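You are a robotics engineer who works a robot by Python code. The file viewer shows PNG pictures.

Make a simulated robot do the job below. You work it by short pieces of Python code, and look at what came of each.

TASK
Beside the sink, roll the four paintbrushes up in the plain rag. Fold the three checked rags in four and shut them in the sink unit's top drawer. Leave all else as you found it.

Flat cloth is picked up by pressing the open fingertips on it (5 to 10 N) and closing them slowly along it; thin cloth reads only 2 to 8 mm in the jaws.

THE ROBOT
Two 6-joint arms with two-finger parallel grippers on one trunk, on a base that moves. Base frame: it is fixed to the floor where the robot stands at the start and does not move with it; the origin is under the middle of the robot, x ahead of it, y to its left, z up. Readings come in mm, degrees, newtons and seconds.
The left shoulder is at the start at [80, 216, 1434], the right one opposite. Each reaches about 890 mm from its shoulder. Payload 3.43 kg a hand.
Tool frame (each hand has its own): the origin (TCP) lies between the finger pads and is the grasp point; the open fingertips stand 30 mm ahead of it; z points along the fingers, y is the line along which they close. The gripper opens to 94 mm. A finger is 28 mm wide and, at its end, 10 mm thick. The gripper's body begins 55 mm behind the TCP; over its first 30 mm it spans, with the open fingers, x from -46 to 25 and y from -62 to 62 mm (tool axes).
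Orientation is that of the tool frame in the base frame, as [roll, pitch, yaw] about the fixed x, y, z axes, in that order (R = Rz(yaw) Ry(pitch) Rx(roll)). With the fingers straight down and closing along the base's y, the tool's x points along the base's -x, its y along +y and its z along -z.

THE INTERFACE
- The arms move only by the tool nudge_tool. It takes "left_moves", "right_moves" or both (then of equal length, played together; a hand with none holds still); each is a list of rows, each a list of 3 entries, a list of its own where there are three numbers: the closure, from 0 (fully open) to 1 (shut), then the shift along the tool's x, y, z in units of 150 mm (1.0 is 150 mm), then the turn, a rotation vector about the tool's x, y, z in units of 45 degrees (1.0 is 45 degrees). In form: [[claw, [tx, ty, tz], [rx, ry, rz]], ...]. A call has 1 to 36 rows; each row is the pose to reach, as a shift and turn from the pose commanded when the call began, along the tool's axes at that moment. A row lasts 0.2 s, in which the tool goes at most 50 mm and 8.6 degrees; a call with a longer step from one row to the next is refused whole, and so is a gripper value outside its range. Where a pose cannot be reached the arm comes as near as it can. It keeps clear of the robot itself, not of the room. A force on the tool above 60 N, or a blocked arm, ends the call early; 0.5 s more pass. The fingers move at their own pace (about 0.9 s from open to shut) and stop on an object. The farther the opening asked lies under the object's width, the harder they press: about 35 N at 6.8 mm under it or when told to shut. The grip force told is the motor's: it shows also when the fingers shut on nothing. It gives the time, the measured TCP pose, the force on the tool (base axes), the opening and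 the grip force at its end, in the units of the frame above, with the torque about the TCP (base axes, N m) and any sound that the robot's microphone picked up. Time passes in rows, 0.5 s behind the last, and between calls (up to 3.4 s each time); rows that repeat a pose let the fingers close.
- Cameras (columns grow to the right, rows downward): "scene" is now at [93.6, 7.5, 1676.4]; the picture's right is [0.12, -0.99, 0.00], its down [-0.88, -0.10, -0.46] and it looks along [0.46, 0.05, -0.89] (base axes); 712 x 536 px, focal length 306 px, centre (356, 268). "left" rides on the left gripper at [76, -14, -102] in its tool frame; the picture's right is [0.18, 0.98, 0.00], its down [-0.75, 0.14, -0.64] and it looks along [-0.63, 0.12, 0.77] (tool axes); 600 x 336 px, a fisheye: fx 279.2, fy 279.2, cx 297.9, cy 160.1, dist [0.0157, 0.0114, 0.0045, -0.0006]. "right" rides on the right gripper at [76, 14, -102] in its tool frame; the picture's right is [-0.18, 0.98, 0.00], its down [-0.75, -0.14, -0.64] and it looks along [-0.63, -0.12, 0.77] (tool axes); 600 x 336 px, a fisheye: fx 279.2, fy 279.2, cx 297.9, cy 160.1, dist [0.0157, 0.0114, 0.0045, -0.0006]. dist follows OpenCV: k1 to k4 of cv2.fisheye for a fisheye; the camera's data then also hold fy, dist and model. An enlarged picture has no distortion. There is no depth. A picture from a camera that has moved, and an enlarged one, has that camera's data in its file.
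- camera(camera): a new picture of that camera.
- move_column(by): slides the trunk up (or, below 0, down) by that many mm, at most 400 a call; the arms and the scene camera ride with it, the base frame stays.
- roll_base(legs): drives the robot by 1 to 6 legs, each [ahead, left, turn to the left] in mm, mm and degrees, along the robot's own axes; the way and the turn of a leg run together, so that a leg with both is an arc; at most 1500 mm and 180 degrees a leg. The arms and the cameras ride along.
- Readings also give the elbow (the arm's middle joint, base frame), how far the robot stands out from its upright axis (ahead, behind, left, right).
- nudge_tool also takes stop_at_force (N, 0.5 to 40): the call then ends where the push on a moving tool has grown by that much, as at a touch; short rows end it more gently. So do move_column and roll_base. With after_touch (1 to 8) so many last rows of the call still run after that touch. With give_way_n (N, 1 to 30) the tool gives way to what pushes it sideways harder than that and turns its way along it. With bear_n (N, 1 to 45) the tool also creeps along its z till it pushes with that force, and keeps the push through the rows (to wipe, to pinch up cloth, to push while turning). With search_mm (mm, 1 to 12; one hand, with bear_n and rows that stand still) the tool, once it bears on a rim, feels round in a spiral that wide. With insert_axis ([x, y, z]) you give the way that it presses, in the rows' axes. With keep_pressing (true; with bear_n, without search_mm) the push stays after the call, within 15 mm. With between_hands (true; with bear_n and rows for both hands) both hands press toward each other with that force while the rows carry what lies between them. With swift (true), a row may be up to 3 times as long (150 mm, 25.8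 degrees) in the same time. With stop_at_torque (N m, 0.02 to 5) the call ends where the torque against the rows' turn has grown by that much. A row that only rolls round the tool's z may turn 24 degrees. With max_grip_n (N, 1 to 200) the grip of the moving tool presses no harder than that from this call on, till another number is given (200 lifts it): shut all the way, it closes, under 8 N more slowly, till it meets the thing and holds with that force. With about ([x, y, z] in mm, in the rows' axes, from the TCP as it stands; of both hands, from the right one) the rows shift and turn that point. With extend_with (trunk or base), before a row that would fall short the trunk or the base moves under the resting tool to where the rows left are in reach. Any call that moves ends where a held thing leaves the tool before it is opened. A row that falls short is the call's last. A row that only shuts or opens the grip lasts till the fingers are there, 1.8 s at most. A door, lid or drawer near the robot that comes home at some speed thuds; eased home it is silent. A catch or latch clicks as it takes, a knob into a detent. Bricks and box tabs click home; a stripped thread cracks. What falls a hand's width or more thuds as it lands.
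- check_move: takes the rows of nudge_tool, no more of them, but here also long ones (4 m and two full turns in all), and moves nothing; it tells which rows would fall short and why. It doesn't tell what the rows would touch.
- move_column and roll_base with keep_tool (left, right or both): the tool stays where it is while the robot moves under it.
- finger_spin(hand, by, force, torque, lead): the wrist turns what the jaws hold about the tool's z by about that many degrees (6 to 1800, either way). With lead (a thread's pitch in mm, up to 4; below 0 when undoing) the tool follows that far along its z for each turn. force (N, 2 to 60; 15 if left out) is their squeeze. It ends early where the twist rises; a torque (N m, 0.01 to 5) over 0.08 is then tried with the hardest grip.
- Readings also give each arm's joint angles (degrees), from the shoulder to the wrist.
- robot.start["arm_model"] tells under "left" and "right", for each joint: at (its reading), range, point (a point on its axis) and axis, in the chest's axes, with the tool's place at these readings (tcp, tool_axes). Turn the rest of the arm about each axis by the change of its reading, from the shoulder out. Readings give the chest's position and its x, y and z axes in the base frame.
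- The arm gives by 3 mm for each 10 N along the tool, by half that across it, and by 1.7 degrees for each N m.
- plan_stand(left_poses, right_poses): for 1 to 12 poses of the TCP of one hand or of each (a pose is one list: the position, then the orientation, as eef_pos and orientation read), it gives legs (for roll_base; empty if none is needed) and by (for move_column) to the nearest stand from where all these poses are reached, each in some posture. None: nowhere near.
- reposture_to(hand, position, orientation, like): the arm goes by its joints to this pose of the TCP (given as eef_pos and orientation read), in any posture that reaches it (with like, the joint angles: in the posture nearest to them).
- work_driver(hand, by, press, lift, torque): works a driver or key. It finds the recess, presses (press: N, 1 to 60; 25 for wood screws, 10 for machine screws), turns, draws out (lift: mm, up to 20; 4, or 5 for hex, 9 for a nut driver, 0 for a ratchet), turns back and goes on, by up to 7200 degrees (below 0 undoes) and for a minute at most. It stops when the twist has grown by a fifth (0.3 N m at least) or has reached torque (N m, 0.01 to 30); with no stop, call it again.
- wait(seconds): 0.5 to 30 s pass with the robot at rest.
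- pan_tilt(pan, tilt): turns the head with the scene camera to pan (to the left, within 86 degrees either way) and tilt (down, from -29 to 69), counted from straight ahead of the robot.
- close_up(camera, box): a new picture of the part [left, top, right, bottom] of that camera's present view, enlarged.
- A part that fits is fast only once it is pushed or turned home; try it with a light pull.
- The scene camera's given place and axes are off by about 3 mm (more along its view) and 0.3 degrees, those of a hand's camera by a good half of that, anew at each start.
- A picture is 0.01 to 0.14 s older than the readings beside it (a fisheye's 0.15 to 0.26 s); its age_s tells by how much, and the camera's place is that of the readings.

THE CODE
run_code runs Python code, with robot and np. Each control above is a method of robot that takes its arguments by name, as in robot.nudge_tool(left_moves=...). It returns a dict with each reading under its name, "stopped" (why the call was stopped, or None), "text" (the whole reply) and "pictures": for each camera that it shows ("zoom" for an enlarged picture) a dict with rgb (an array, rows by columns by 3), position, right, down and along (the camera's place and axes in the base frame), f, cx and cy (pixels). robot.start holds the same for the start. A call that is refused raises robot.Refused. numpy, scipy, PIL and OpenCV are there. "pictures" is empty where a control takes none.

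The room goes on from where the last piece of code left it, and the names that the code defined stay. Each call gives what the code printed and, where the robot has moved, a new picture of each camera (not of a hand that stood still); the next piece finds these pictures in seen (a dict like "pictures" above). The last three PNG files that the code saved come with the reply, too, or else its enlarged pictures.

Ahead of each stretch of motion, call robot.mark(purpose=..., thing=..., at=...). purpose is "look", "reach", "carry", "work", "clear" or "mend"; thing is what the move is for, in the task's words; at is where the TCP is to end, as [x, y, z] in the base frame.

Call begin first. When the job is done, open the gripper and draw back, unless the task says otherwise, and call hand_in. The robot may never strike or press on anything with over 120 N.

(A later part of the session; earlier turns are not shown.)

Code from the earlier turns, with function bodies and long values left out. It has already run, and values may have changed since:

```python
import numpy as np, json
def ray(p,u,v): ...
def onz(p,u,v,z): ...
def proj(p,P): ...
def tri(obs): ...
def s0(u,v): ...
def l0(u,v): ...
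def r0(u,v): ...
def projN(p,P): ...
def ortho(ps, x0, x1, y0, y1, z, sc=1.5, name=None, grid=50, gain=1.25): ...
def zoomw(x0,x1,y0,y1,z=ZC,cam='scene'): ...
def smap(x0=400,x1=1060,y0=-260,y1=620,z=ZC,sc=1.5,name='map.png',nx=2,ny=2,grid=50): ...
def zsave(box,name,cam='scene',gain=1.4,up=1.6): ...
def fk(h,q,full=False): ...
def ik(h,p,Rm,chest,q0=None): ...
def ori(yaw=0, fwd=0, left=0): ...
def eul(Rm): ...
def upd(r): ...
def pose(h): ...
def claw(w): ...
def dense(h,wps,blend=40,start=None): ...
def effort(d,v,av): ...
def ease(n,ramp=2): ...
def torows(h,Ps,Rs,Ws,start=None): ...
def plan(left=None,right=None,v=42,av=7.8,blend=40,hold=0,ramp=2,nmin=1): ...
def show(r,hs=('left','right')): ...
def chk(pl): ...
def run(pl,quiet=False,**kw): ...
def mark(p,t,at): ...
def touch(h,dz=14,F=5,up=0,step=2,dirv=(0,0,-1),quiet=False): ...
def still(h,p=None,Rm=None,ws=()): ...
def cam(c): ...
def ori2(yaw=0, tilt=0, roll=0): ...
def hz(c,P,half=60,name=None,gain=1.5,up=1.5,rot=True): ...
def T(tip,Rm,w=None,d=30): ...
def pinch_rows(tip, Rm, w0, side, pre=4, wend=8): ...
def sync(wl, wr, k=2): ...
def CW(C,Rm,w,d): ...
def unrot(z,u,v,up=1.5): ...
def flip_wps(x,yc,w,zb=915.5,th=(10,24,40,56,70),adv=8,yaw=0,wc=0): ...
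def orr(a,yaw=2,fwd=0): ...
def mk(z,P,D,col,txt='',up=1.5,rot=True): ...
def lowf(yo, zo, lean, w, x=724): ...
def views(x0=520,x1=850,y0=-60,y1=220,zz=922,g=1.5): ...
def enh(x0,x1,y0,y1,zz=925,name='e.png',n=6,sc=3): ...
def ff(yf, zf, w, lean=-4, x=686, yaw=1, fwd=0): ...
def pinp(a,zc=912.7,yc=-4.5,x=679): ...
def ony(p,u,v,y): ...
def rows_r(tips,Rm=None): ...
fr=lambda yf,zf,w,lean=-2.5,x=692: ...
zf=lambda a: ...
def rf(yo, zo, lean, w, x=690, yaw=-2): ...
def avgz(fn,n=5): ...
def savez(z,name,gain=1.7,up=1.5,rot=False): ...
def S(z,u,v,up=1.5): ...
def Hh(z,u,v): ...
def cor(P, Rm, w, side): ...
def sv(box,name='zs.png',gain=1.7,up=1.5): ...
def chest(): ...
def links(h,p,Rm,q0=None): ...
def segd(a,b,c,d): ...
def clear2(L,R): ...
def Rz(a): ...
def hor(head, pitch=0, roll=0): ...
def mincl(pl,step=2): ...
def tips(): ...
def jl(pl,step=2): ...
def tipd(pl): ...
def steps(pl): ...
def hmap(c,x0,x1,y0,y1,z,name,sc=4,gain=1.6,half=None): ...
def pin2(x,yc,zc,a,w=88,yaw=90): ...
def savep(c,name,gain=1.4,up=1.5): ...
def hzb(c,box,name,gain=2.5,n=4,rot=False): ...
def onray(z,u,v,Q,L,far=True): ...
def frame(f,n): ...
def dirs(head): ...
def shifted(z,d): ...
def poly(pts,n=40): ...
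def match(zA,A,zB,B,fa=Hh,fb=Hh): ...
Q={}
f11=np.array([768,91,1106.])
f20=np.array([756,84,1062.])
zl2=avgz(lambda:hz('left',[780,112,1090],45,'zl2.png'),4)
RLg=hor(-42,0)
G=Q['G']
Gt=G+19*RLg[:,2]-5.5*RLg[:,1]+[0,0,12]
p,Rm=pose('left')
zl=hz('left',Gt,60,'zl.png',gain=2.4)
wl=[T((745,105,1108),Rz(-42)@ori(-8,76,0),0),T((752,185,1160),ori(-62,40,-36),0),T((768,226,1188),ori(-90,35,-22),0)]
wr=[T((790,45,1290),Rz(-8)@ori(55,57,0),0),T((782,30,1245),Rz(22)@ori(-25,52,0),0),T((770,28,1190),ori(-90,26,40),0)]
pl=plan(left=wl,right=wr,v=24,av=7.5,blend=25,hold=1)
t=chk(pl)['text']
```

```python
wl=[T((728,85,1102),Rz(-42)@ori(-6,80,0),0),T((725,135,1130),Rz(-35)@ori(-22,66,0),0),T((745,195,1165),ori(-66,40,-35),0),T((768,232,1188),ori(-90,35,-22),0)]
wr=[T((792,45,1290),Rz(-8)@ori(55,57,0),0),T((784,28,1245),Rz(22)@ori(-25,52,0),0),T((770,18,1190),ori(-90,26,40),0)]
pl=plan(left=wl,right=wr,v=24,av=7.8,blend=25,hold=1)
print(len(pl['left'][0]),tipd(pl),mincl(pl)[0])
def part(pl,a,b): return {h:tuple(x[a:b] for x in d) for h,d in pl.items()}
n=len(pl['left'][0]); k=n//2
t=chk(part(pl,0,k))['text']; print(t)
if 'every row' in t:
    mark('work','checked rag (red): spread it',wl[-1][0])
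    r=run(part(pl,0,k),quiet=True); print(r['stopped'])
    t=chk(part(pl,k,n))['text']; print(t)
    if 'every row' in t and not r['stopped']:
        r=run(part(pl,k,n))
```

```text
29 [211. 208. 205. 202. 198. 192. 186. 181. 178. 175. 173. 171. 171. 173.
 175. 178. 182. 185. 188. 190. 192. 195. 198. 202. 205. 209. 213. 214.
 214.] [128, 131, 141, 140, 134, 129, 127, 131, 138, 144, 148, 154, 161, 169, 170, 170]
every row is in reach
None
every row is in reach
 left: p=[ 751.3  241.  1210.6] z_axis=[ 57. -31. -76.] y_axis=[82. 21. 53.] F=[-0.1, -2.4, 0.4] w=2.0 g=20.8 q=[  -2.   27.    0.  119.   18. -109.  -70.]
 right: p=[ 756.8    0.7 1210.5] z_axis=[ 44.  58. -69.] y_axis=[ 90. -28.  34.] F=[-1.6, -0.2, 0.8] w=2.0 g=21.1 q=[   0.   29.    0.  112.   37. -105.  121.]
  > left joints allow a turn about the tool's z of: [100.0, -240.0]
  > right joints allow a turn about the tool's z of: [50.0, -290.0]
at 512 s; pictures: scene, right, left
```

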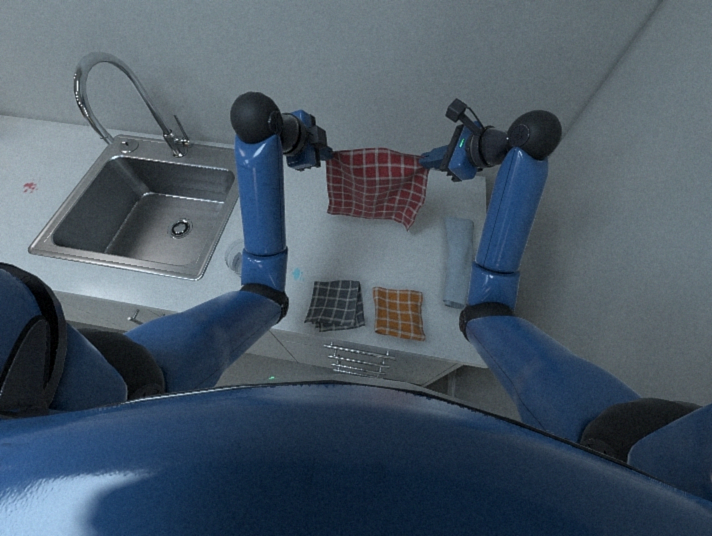

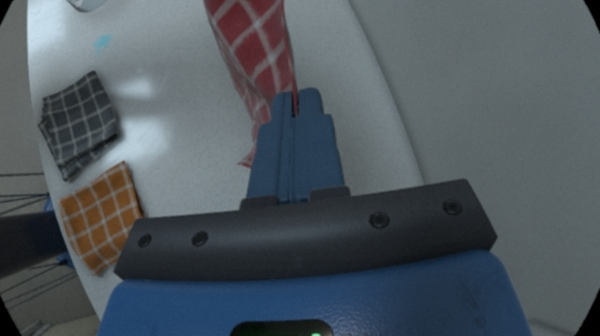

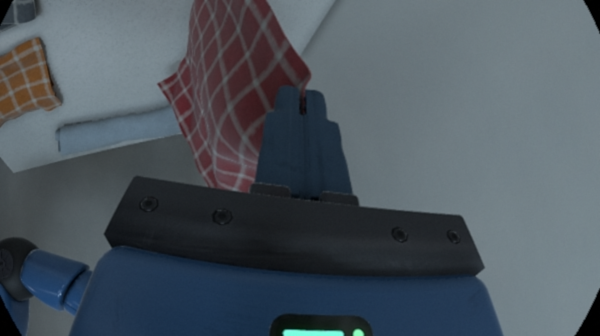

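```python
for i in range(3): cam('right')
zs=sv([730,820,-30,270,930,1220],'zs.png',gain=2.0)
zl=hzb('left',[110,0,330,220],'zl.png',2.2,n=1)
pr=savep('right','r.png',1.8,2)
```

```text
at 514 s; pictures: zs.png, zl.png, r.png
```

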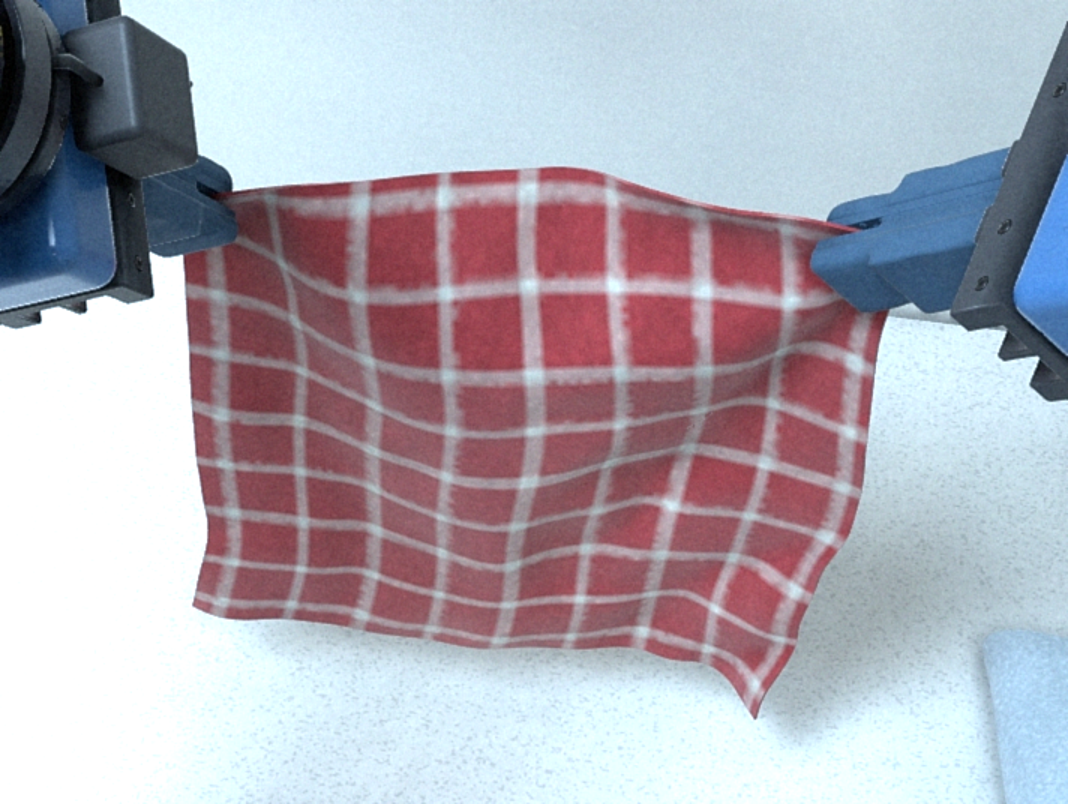

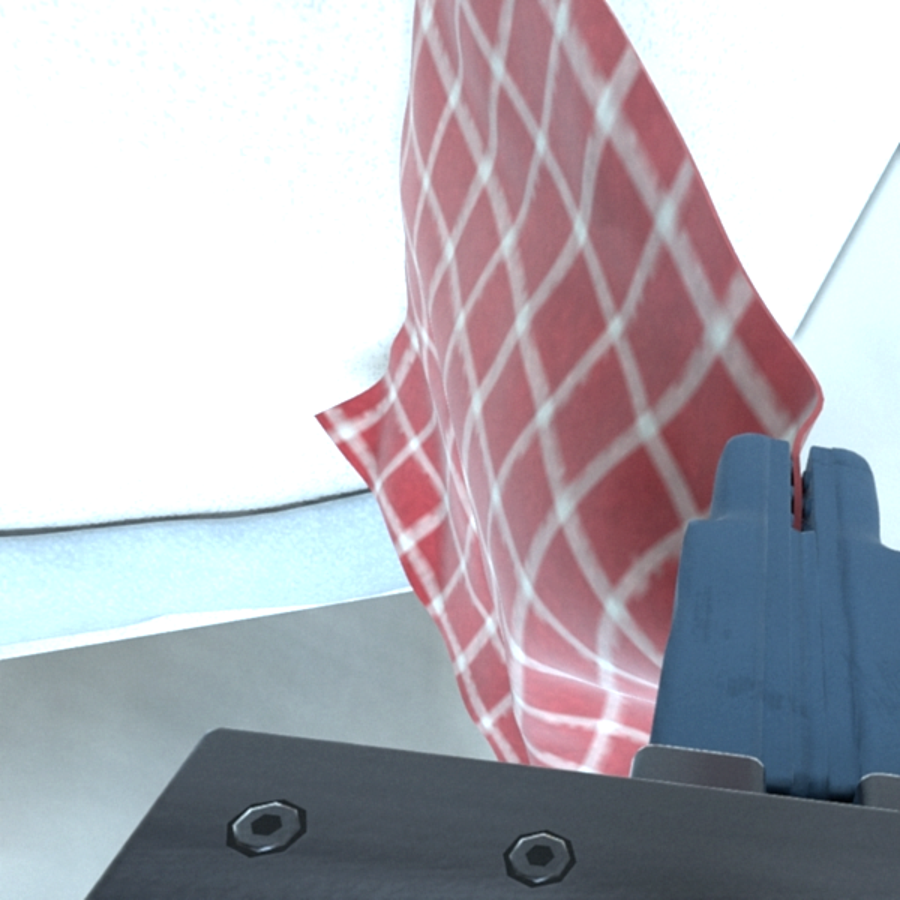

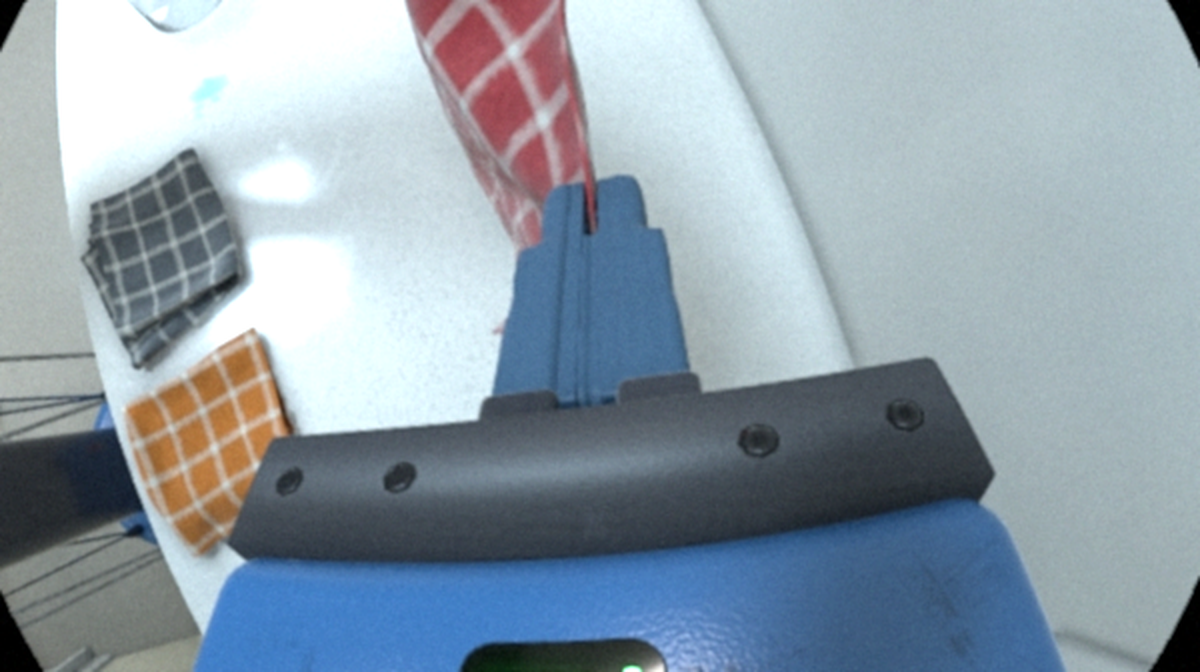

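```python
X,e=tri([S(zs,756,718),S(zl,315,415)]); print('BR',X.round(),e)
for nm,a,b in [('L3',(222,412),(605,110)),('L2',(218,358),(667,220))]: print(nm,tri([S(zs,*a),S(zl,*b)]))
path=[(710,1180,38,-18,28,40),(655,1170,42,-18,30,40),(642,1152,41,-18,30,40),(667,1132,38,-17,28,40),(720,1099,30,-15,22,38),(774,1060,20,-13,14,36),(824,1022,12,-12,8,34)]
wl=[T((x,252,z),ori(-90,fl,ll),0) for x,z,fl,ll,fr,lr in path]
wr=[T((x,33,z),ori(-90,fr,lr),0) for x,z,fl,ll,fr,lr in path]
pl=plan(left=wl,right=wr,v=20,av=5,blend=15,hold=1)
t=chk(pl)['text']; print(len(pl['left'][0]),t); jl(pl); print(mincl(pl)[0]); print(tipd(pl))
```

```text
BR [748.  13. 960.] [1.8, 1.8]
L3 (array([ 779.7,  232.7, 1079.9]), [0.0, 0.0])
L2 (array([ 779.3,  231.4, 1110.7]), [1.6, 1.6])
22 every row is in reach
left [(120, 17, -109, -70, 0), (128, 15, -110, -71, 0), (136, 14, -110, -72, 0), (143, 12, -107, -72, 0), (140, 12, -105, -74, 0), (132, 12, -105, -75, 0), (122, 12, -105, -77, 0), (112, 12, -106, -79, 0), (100, 12, -105, -80, 0), (87, 11, -102, -82, 0), (78, 11, -100, -83, 0), (78, 11, -100, -83, 0)]
right [(113, 36, -104, 121, 0), (120, 35, -105, 123, 0), (128, 34, -105, 125, 0), (135, 33, -105, 125, 0), (133, 33, -101, 122, 0), (124, 33, -100, 119, 0), (115, 34, -100, 115, 0), (104, 34, -100, 112, 0), (92, 34, -99, 108, 0), (79, 33, -96, 103, 0), (69, 33, -94, 100, 0), (69, 33, -94, 100, 0)]
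[170, 173, 175, 175, 175, 175, 175, 175, 175, 175, 175, 175]
[214. 216. 217. 219. 219. 219. 219. 219. 219. 219. 219. 219. 219. 219.
 219. 219. 219. 219. 219. 219. 219. 219.]
at 514 s; pictures: scene
```

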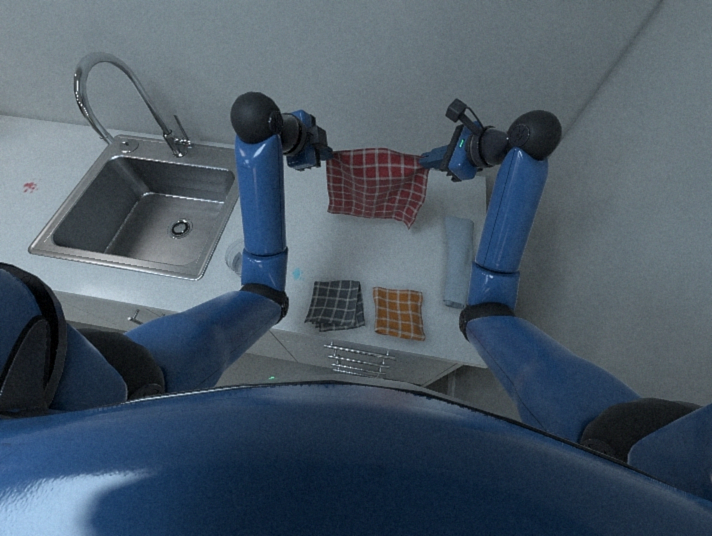

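```python
mark('work','checked rag (red): lay its lower half',wl[-1][0])
r=run(pl)
zs=sv([630,850,-20,300,910,1040],'zs.png',gain=1.8)
z=zoomw(620,860,-20,310,912); ortho([z],600,870,-30,320,912,sc=3,name='o.png',grid=50,gain=1.6)
```

```text
left: p=[ 817.5  258.3 1051.1] z_axis=[ 21. -21. -96.] y_axis=[98.  5. 20.] F=[-0.2, -0.1, 0.2] w=2.0 g=20.6 q=[  -2.   35.    0.   79.   12. -101.  -83.]
 right: p=[ 819.7   16.  1046.5] z_axis=[ 14.  56. -82.] y_axis=[99. -8. 12.] F=[-0.8, 0.2, 0.0] w=2.0 g=20.5 q=[ -2.  37.   0.  70.  34. -95. 101.]
  > left joints allow a turn about the tool's z of: [80.0, -250.0]
  > right joints allow a turn about the tool's z of: [70.0, -270.0]
at 519 s; pictures: scene, right, left, zs.png, o.png
```

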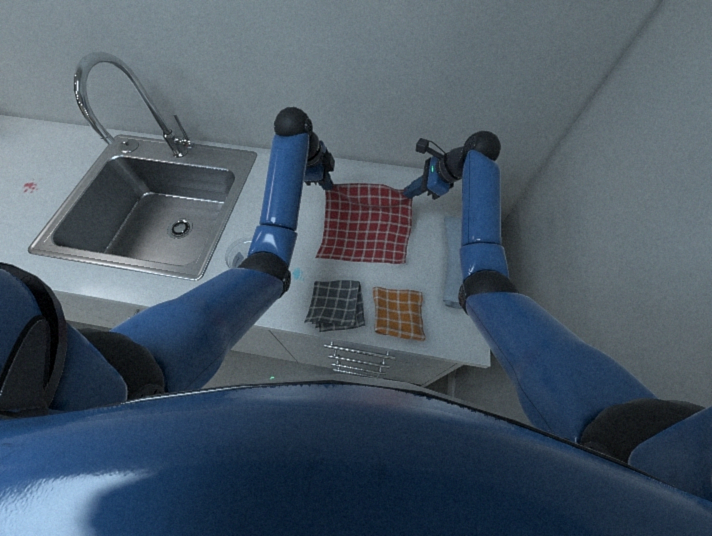

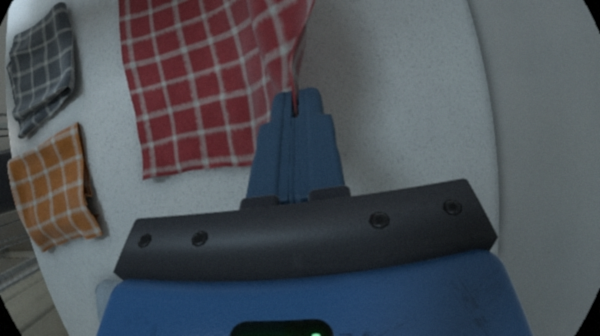

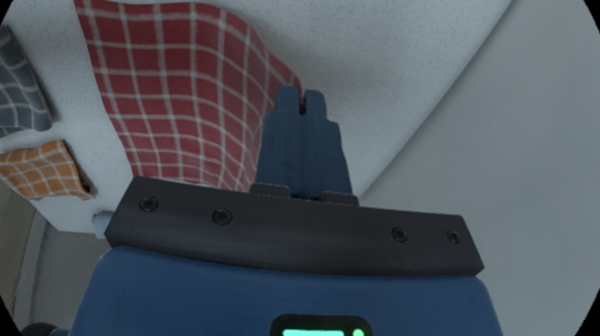

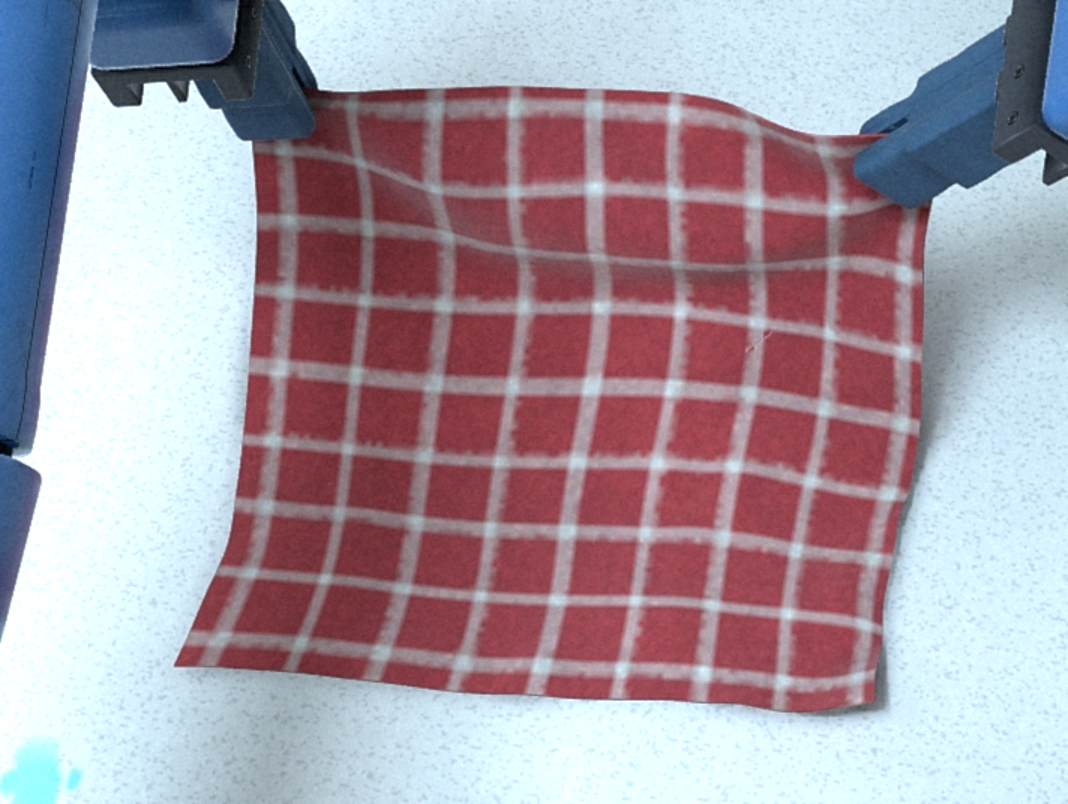

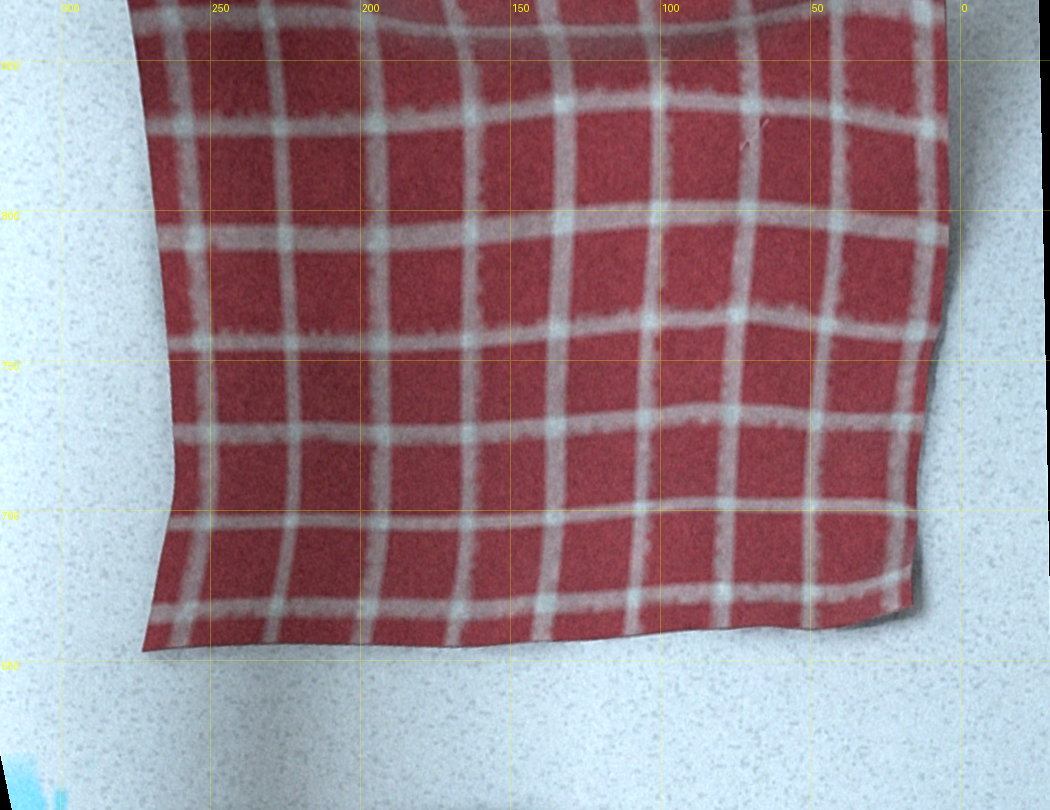

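```python
print(tips())
```

```text
[array([ 823.8,  252.1, 1022.4]), array([ 823.8,   32.7, 1021.9])]
at 519 s; pictures: none, as the robot has not moved
```

```python
z=sv([400,900,-220,480,910,1040],'zs.png',1.6)
pl_=savep('left','pl.png'); pr_=savep('right','pr.png')
print(pose('left'),pose('right'))
```

```text
(array([ 817.5,  258.3, 1051.1]), array([[-0. ,  1. ,  0.2],
       [ 1. ,  0. , -0.2],
       [-0.2,  0.2, -1. ]])) (array([ 819.7,   16. , 1046.5]), array([[-0. ,  1. ,  0.1],
       [ 0.8, -0.1,  0.6],
       [ 0.6,  0.1, -0.8]]))
at 519 s; pictures: zs.png, pl.png, pr.png
```

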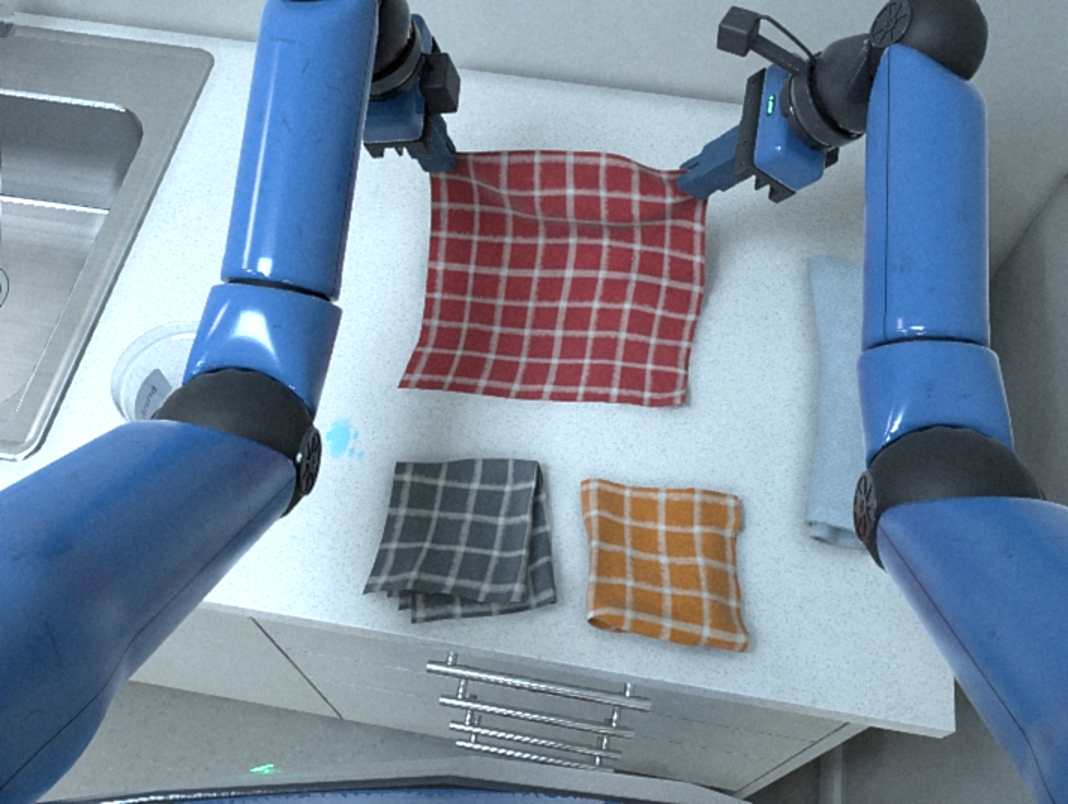

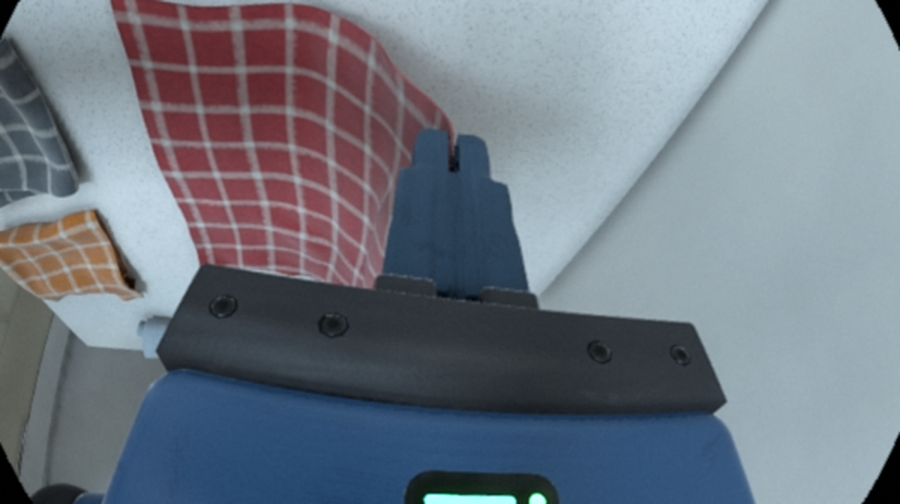

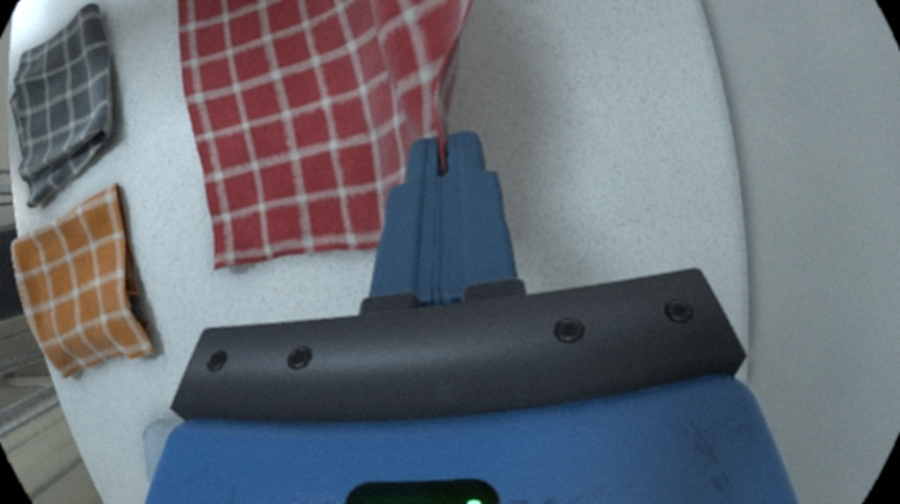

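```python
xs=[(780,1015),(738,997),(702,968),(683,942),(677,932)]
Lw=[];Rw=[]
for i,(x,zz) in enumerate(xs):
    f=[.25,.5,.8,.95,1][i]
    Lw.append(T((x-3*f,252,zz),ori(-90,12+(35-12)*f,-12+2*f),0))
    Rw.append(T((x+5*f,33,zz),ori(-90,8+(25-8)*f,34-2*f),0))
pl=plan(left=Lw,right=Rw,v=16,blend=20)
print(len(pl['left'][0]),chk(pl)['text'])
if 'every row' in chk(pl)['text']:
    mark('work','red checked rag: first fold',Lw[-1][0])
    r=run(pl)
    z=sv([560,880,-40,330,910,990],'zs.png',1.6)
    zl=hz('left',[665,255,915],110,'zl.png'); zr=hz('right',[670,25,915],110,'zr.png')
```

```text
14 every row is in reach
 left: p=[657.3 257.  955.9] z_axis=[ 57. -14. -81.] y_axis=[82.  9. 56.] F=[0.7, -1.0, -0.6] w=2.0 g=20.9 q=[ -5.  -6.   0. 114.   6. -72. -82.]
 right: p=[669.7  18.8 954.7] z_axis=[ 42.  48. -77.] y_axis=[ 91. -22.  35.] F=[-0.2, -0.3, 0.7] w=2.0 g=20.6 q=[ -6.   0.   0. 105.  27. -76. 103.]
  > left joints allow a turn about the tool's z of: [90.0, -250.0]
  > right joints allow a turn about the tool's z of: [60.0, -270.0]
at 522 s; pictures: scene, right, left, zs.png, zl.png, zr.png
```

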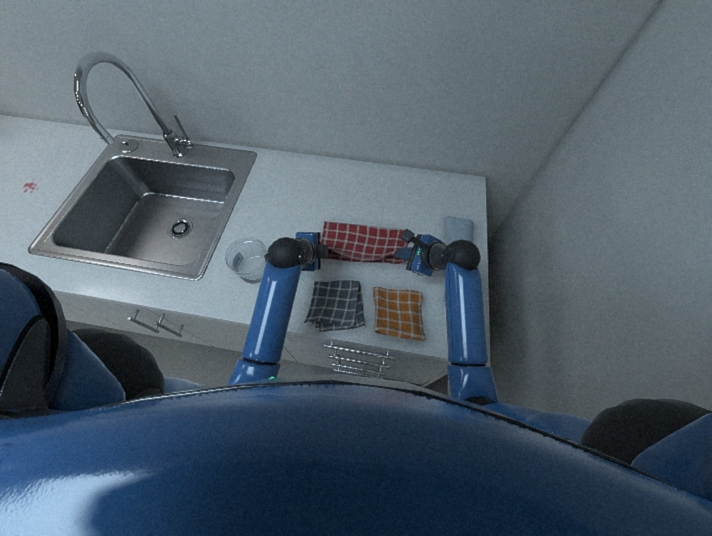

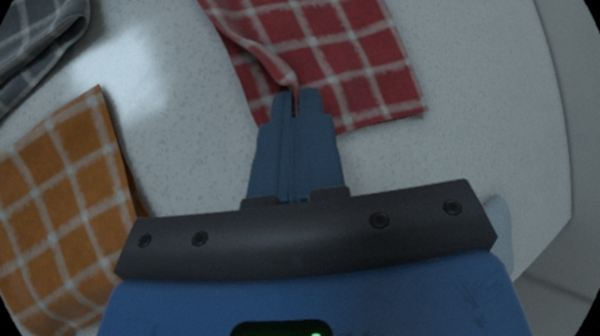

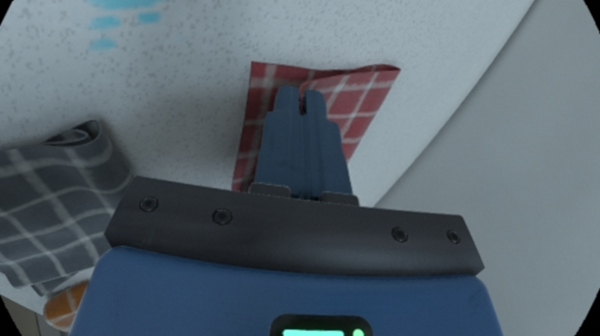

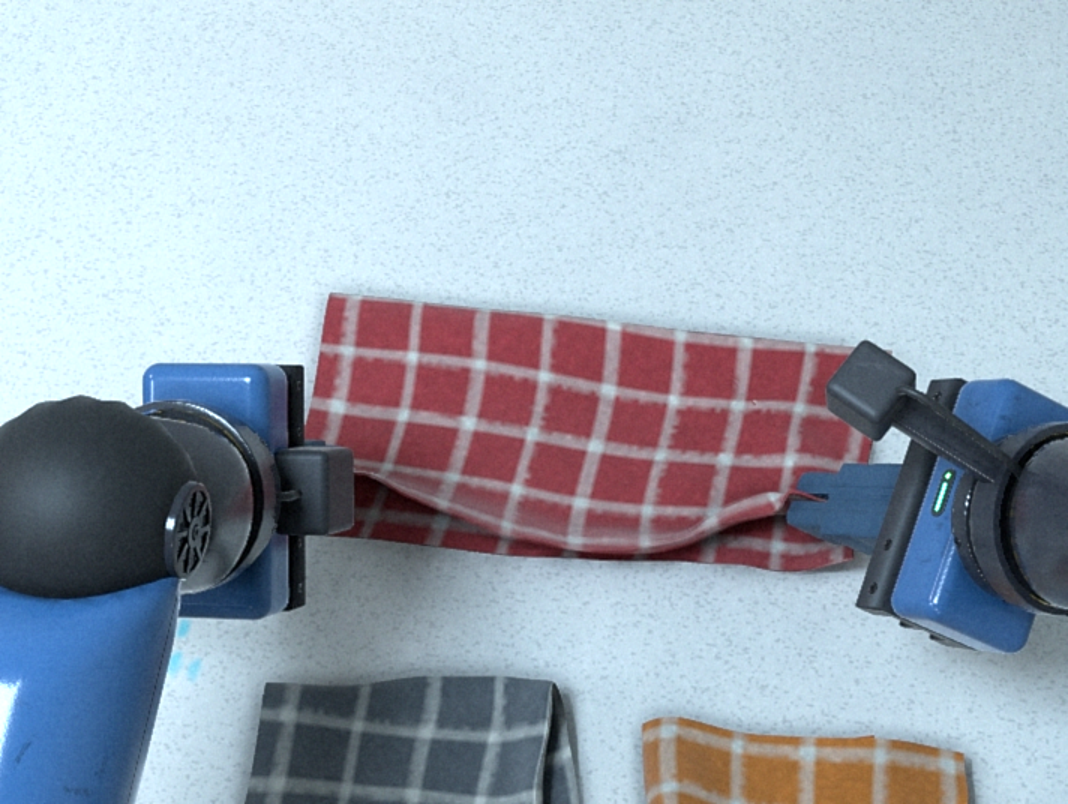

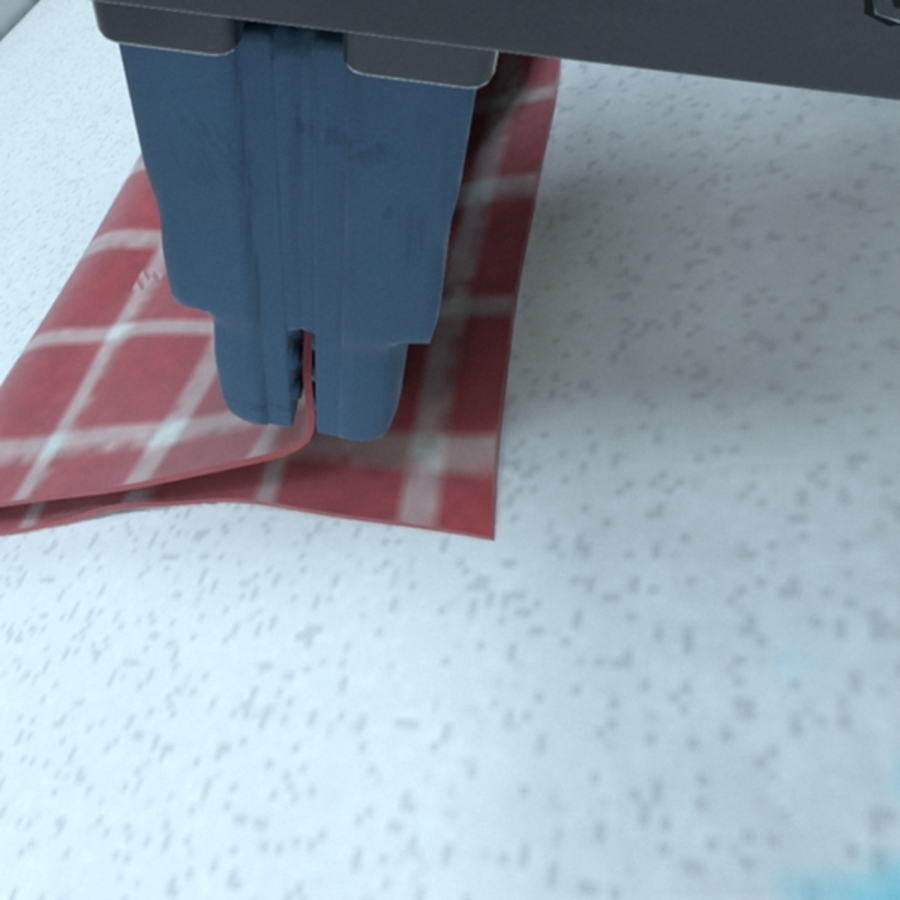

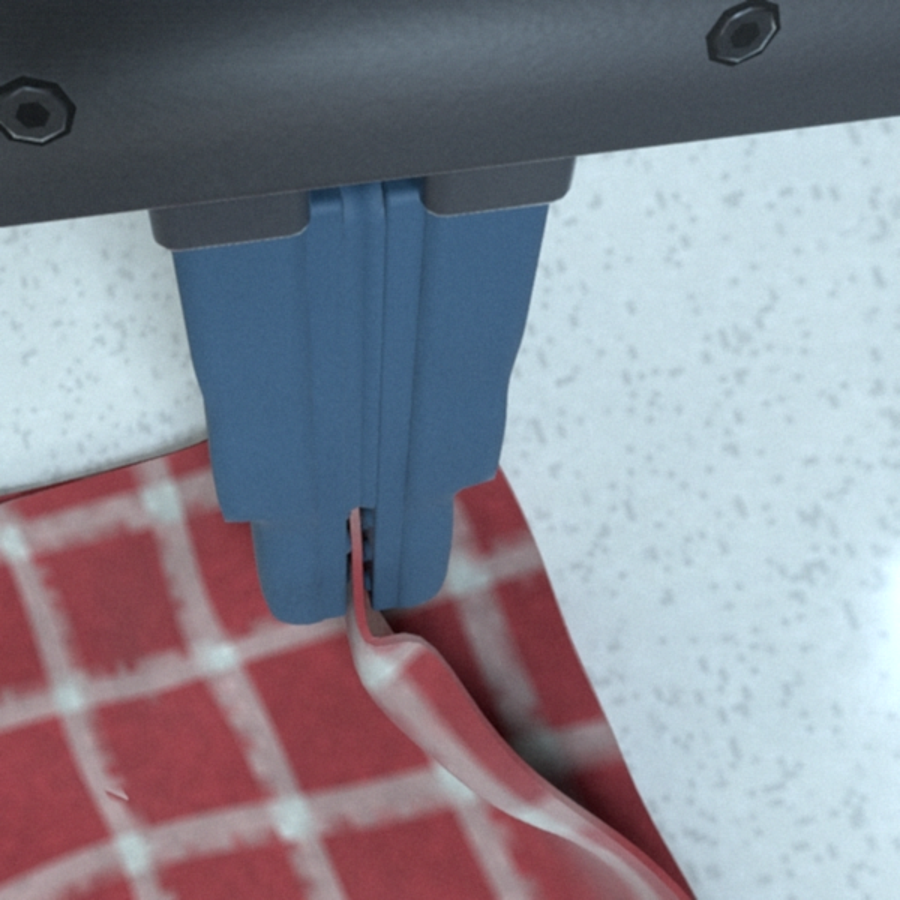

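```python
print('tips',tips())
for nm,(u,v) in {'near-left corner':(495,539),}.items():
    print(nm,onz(zl,(900-u)/1.5,(900-v)/1.5,912))
print('near right corner',onz(zr,(900-497)/1.5,(900-467)/1.5,912))
for nm,(u,v,zz) in {'far-left':(330,294,915),'far-right':(893,350,915),'mid crease':(615,323,915),'lower near edge mid':(600,558,912),'top hem mid':(600,549,918),'near right':(853,560,912)}.items():
    print(nm,onz(z,u/1.5,v/1.5,zz))
pL=cam('left');pR=cam('right')
ortho([z],620,820,-20,300,914,sc=3,name='o1.png',grid=20,gain=1.6)
ortho([pL],620,820,160,320,914,sc=4,name='o2.png',grid=20,gain=1.6)
ortho([pR],620,820,-20,140,914,sc=4,name='o3.png',grid=20,gain=1.6);
```

```text
tips [array([674.4, 252.7, 931.6]), array([682.2,  33.2, 931.6])]
near-left corner [651.1 275.  912. ]
near right corner [662.9  33.2 912. ]
far-left [780.5 265.5 915. ]
far-right [779.6   3.6 915. ]
mid crease [779.6 131.8 915. ]
lower near edge mid [657.3 126.2 912. ]
top hem mid [658.5 126.5 918. ]
near right [669.2  16.7 912. ]
at 522 s; pictures: o1.png, o2.png, o3.png
```

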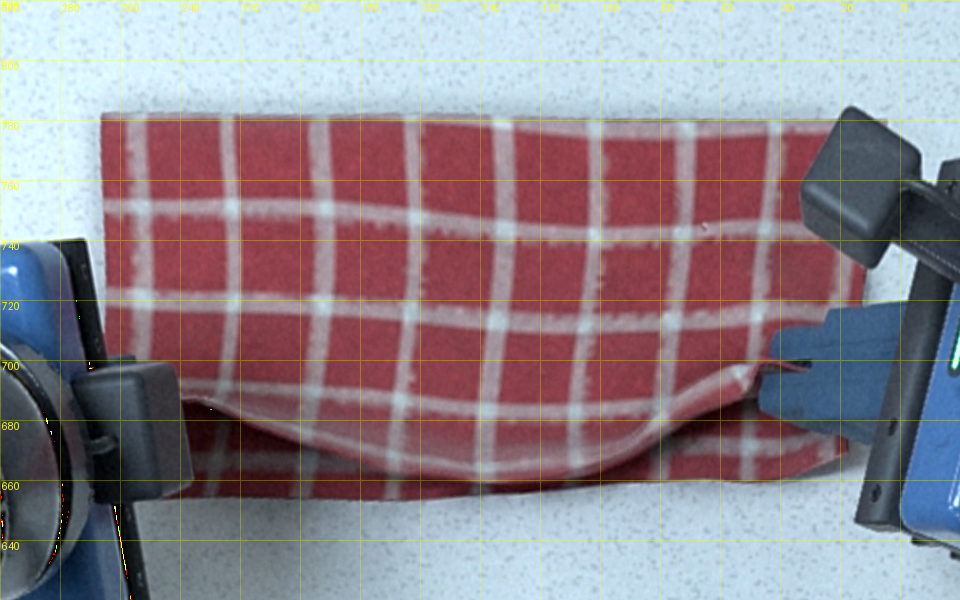

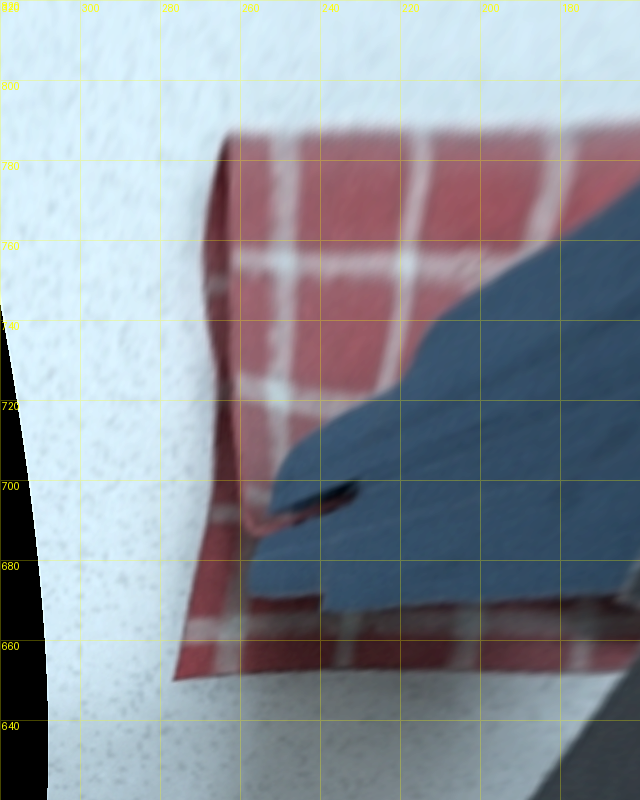

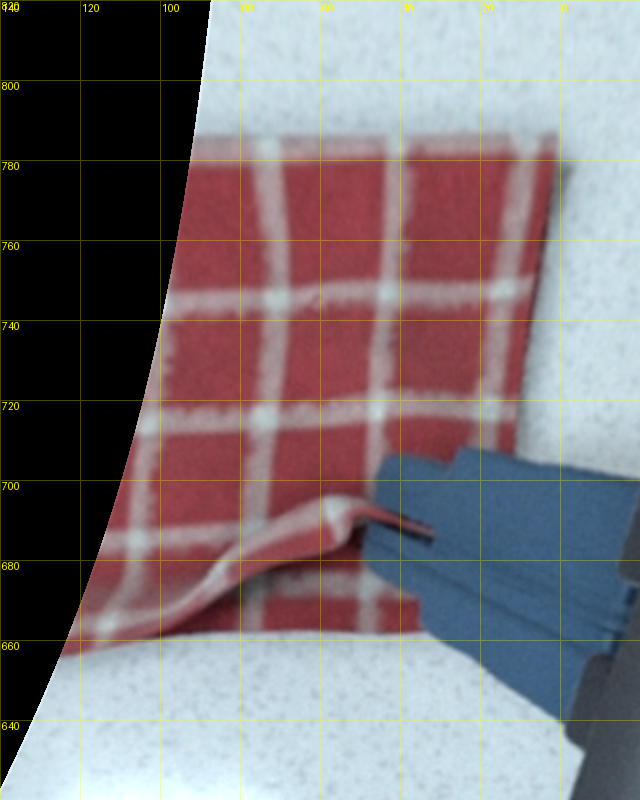

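```python
tL,tR=tips(); RL=ori(-90,35,-10); RR=ori(-90,25,32)
aL=np.array([673,253,928.]); aR=np.array([682,33,928.])
# release
rel={}
for h,a,Rm in(('left',aL,RL),('right',aR,RR)):
    Ps=[T(a,Rm)[0],T(a,Rm)[0],T(a+[0,0,1.5],Rm)[0],T(a+[0,0,3.5],Rm)[0]]
    rel[h]=(Ps,[Rm]*4,[0,10,18,18])
Lw=[T(aL+[0,0,3.5]-45*RL[:,2],RL,18),T((680,215,1010),ori(-55,22,-6),45),T((730,137,975),ori(0,0,0),76)]
Rw=[T(aR+[0,0,3.5]-45*RR[:,2],RR,18),T((610,-30,1020),ori(-90,32,22),30),T((520,-70,1050),ori(-90,40,12),45)]
mark('clear','red checked rag: let go after first fold',Lw[0][0])
r=run(rel,quiet=True)
pl=plan(left=Lw,right=Rw,v=30,blend=30)
c=chk(pl)['text']; print(len(pl['left'][0]),c)
if 'every row' in c:
    a=part(pl,0,4); 
    mark('reach','red checked rag: middle of the strip for the second fold',Lw[-1][0])
    r=run(pl)
    z=sv([600,840,-30,310,910,930],'zs.png',1.6)
    pL=cam('left'); ortho([pL],620,820,-20,300,914,sc=3,name='o2.png',grid=20,gain=1.6)
    ortho([z],620,820,-20,300,914,sc=3,name='o1.png',grid=20,gain=1.6);
```

```text
15 right hand would fall short: row 13, 14, 15 (row 13: joint 3 at its end (1 is at the shoulder); short by 8.0 mm and 1.0 degrees; the last pose is in reach with the trunk moved by 50.0 mm; with extend_with the robot looks for a place from which the rows are in reach)
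at 524 s; pictures: scene, right, left
```

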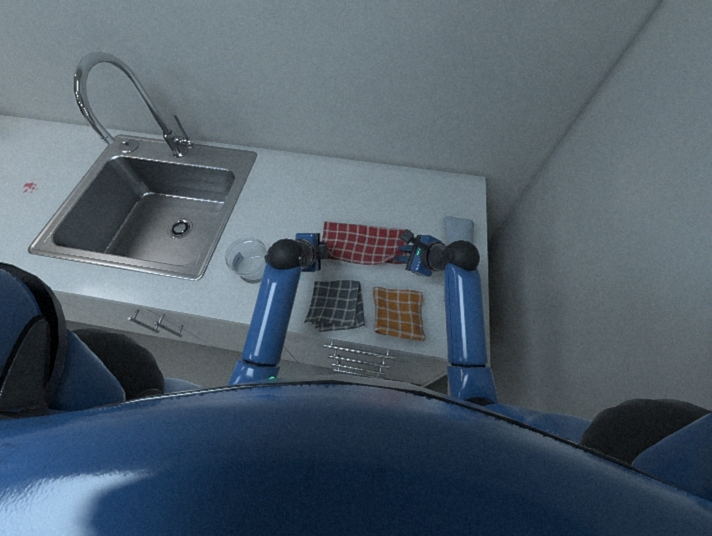

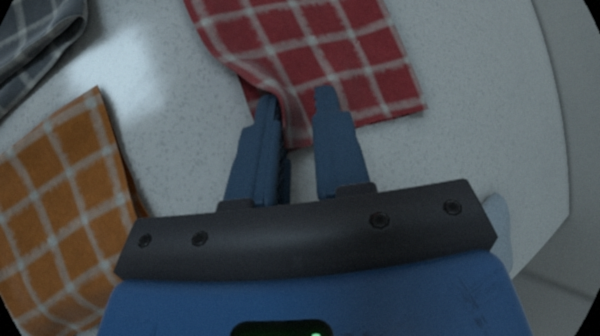

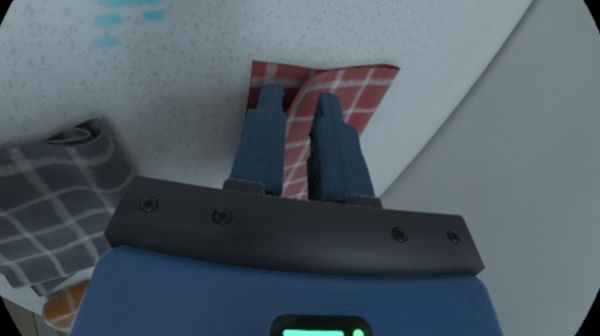

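```python
Rw=[T(aR+[0,0,3.5]-45*RR[:,2],RR,18),T((635,-25,995),ori(-90,30,22),30),T((600,-80,1005),ori(-90,35,10),45)]
pl=plan(left=Lw,right=Rw,v=30,blend=30)
c=chk(pl)['text']; print(len(pl['left'][0]),c)
if 'every row' in c:
    mark('reach','red checked rag: middle of the strip for the second fold',Lw[-1][0])
    r=run(pl)
    z=sv([600,840,-30,310,910,930],'zs.png',1.6)
    pL=cam('left'); ortho([pL],620,820,-20,300,914,sc=3,name='o2.png',grid=20,gain=1.6)
    ortho([z],620,820,-20,300,914,sc=3,name='o1.png',grid=20,gain=1.6);
```

```text
15 every row is in reach
 left: p=[ 729.4  137.5 1005.3] z_axis=[   0.    0. -100.] y_axis=[ -0. 100.   0.] F=[-0.4, 0.0, -0.2] w=74.9 g=0.0 q=[ -20.   31.    0.   79.   -0. -110.   20.]
 right: p=[ 582.5  -85.6 1029.2] z_axis=[ 58.  15. -80.] y_axis=[ 82. -10.  57.] F=[0.4, -0.1, -0.2] w=44.9 g=0.1 q=[ -0. -15.   0. 135.   8. -84.  95.]
  > left joints allow a turn about the tool's z of: [190.0, -150.0]
  > right joints allow a turn about the tool's z of: [70.0, -260.0]
at 528 s; pictures: scene, right, left, zs.png, o2.png, o1.png
```

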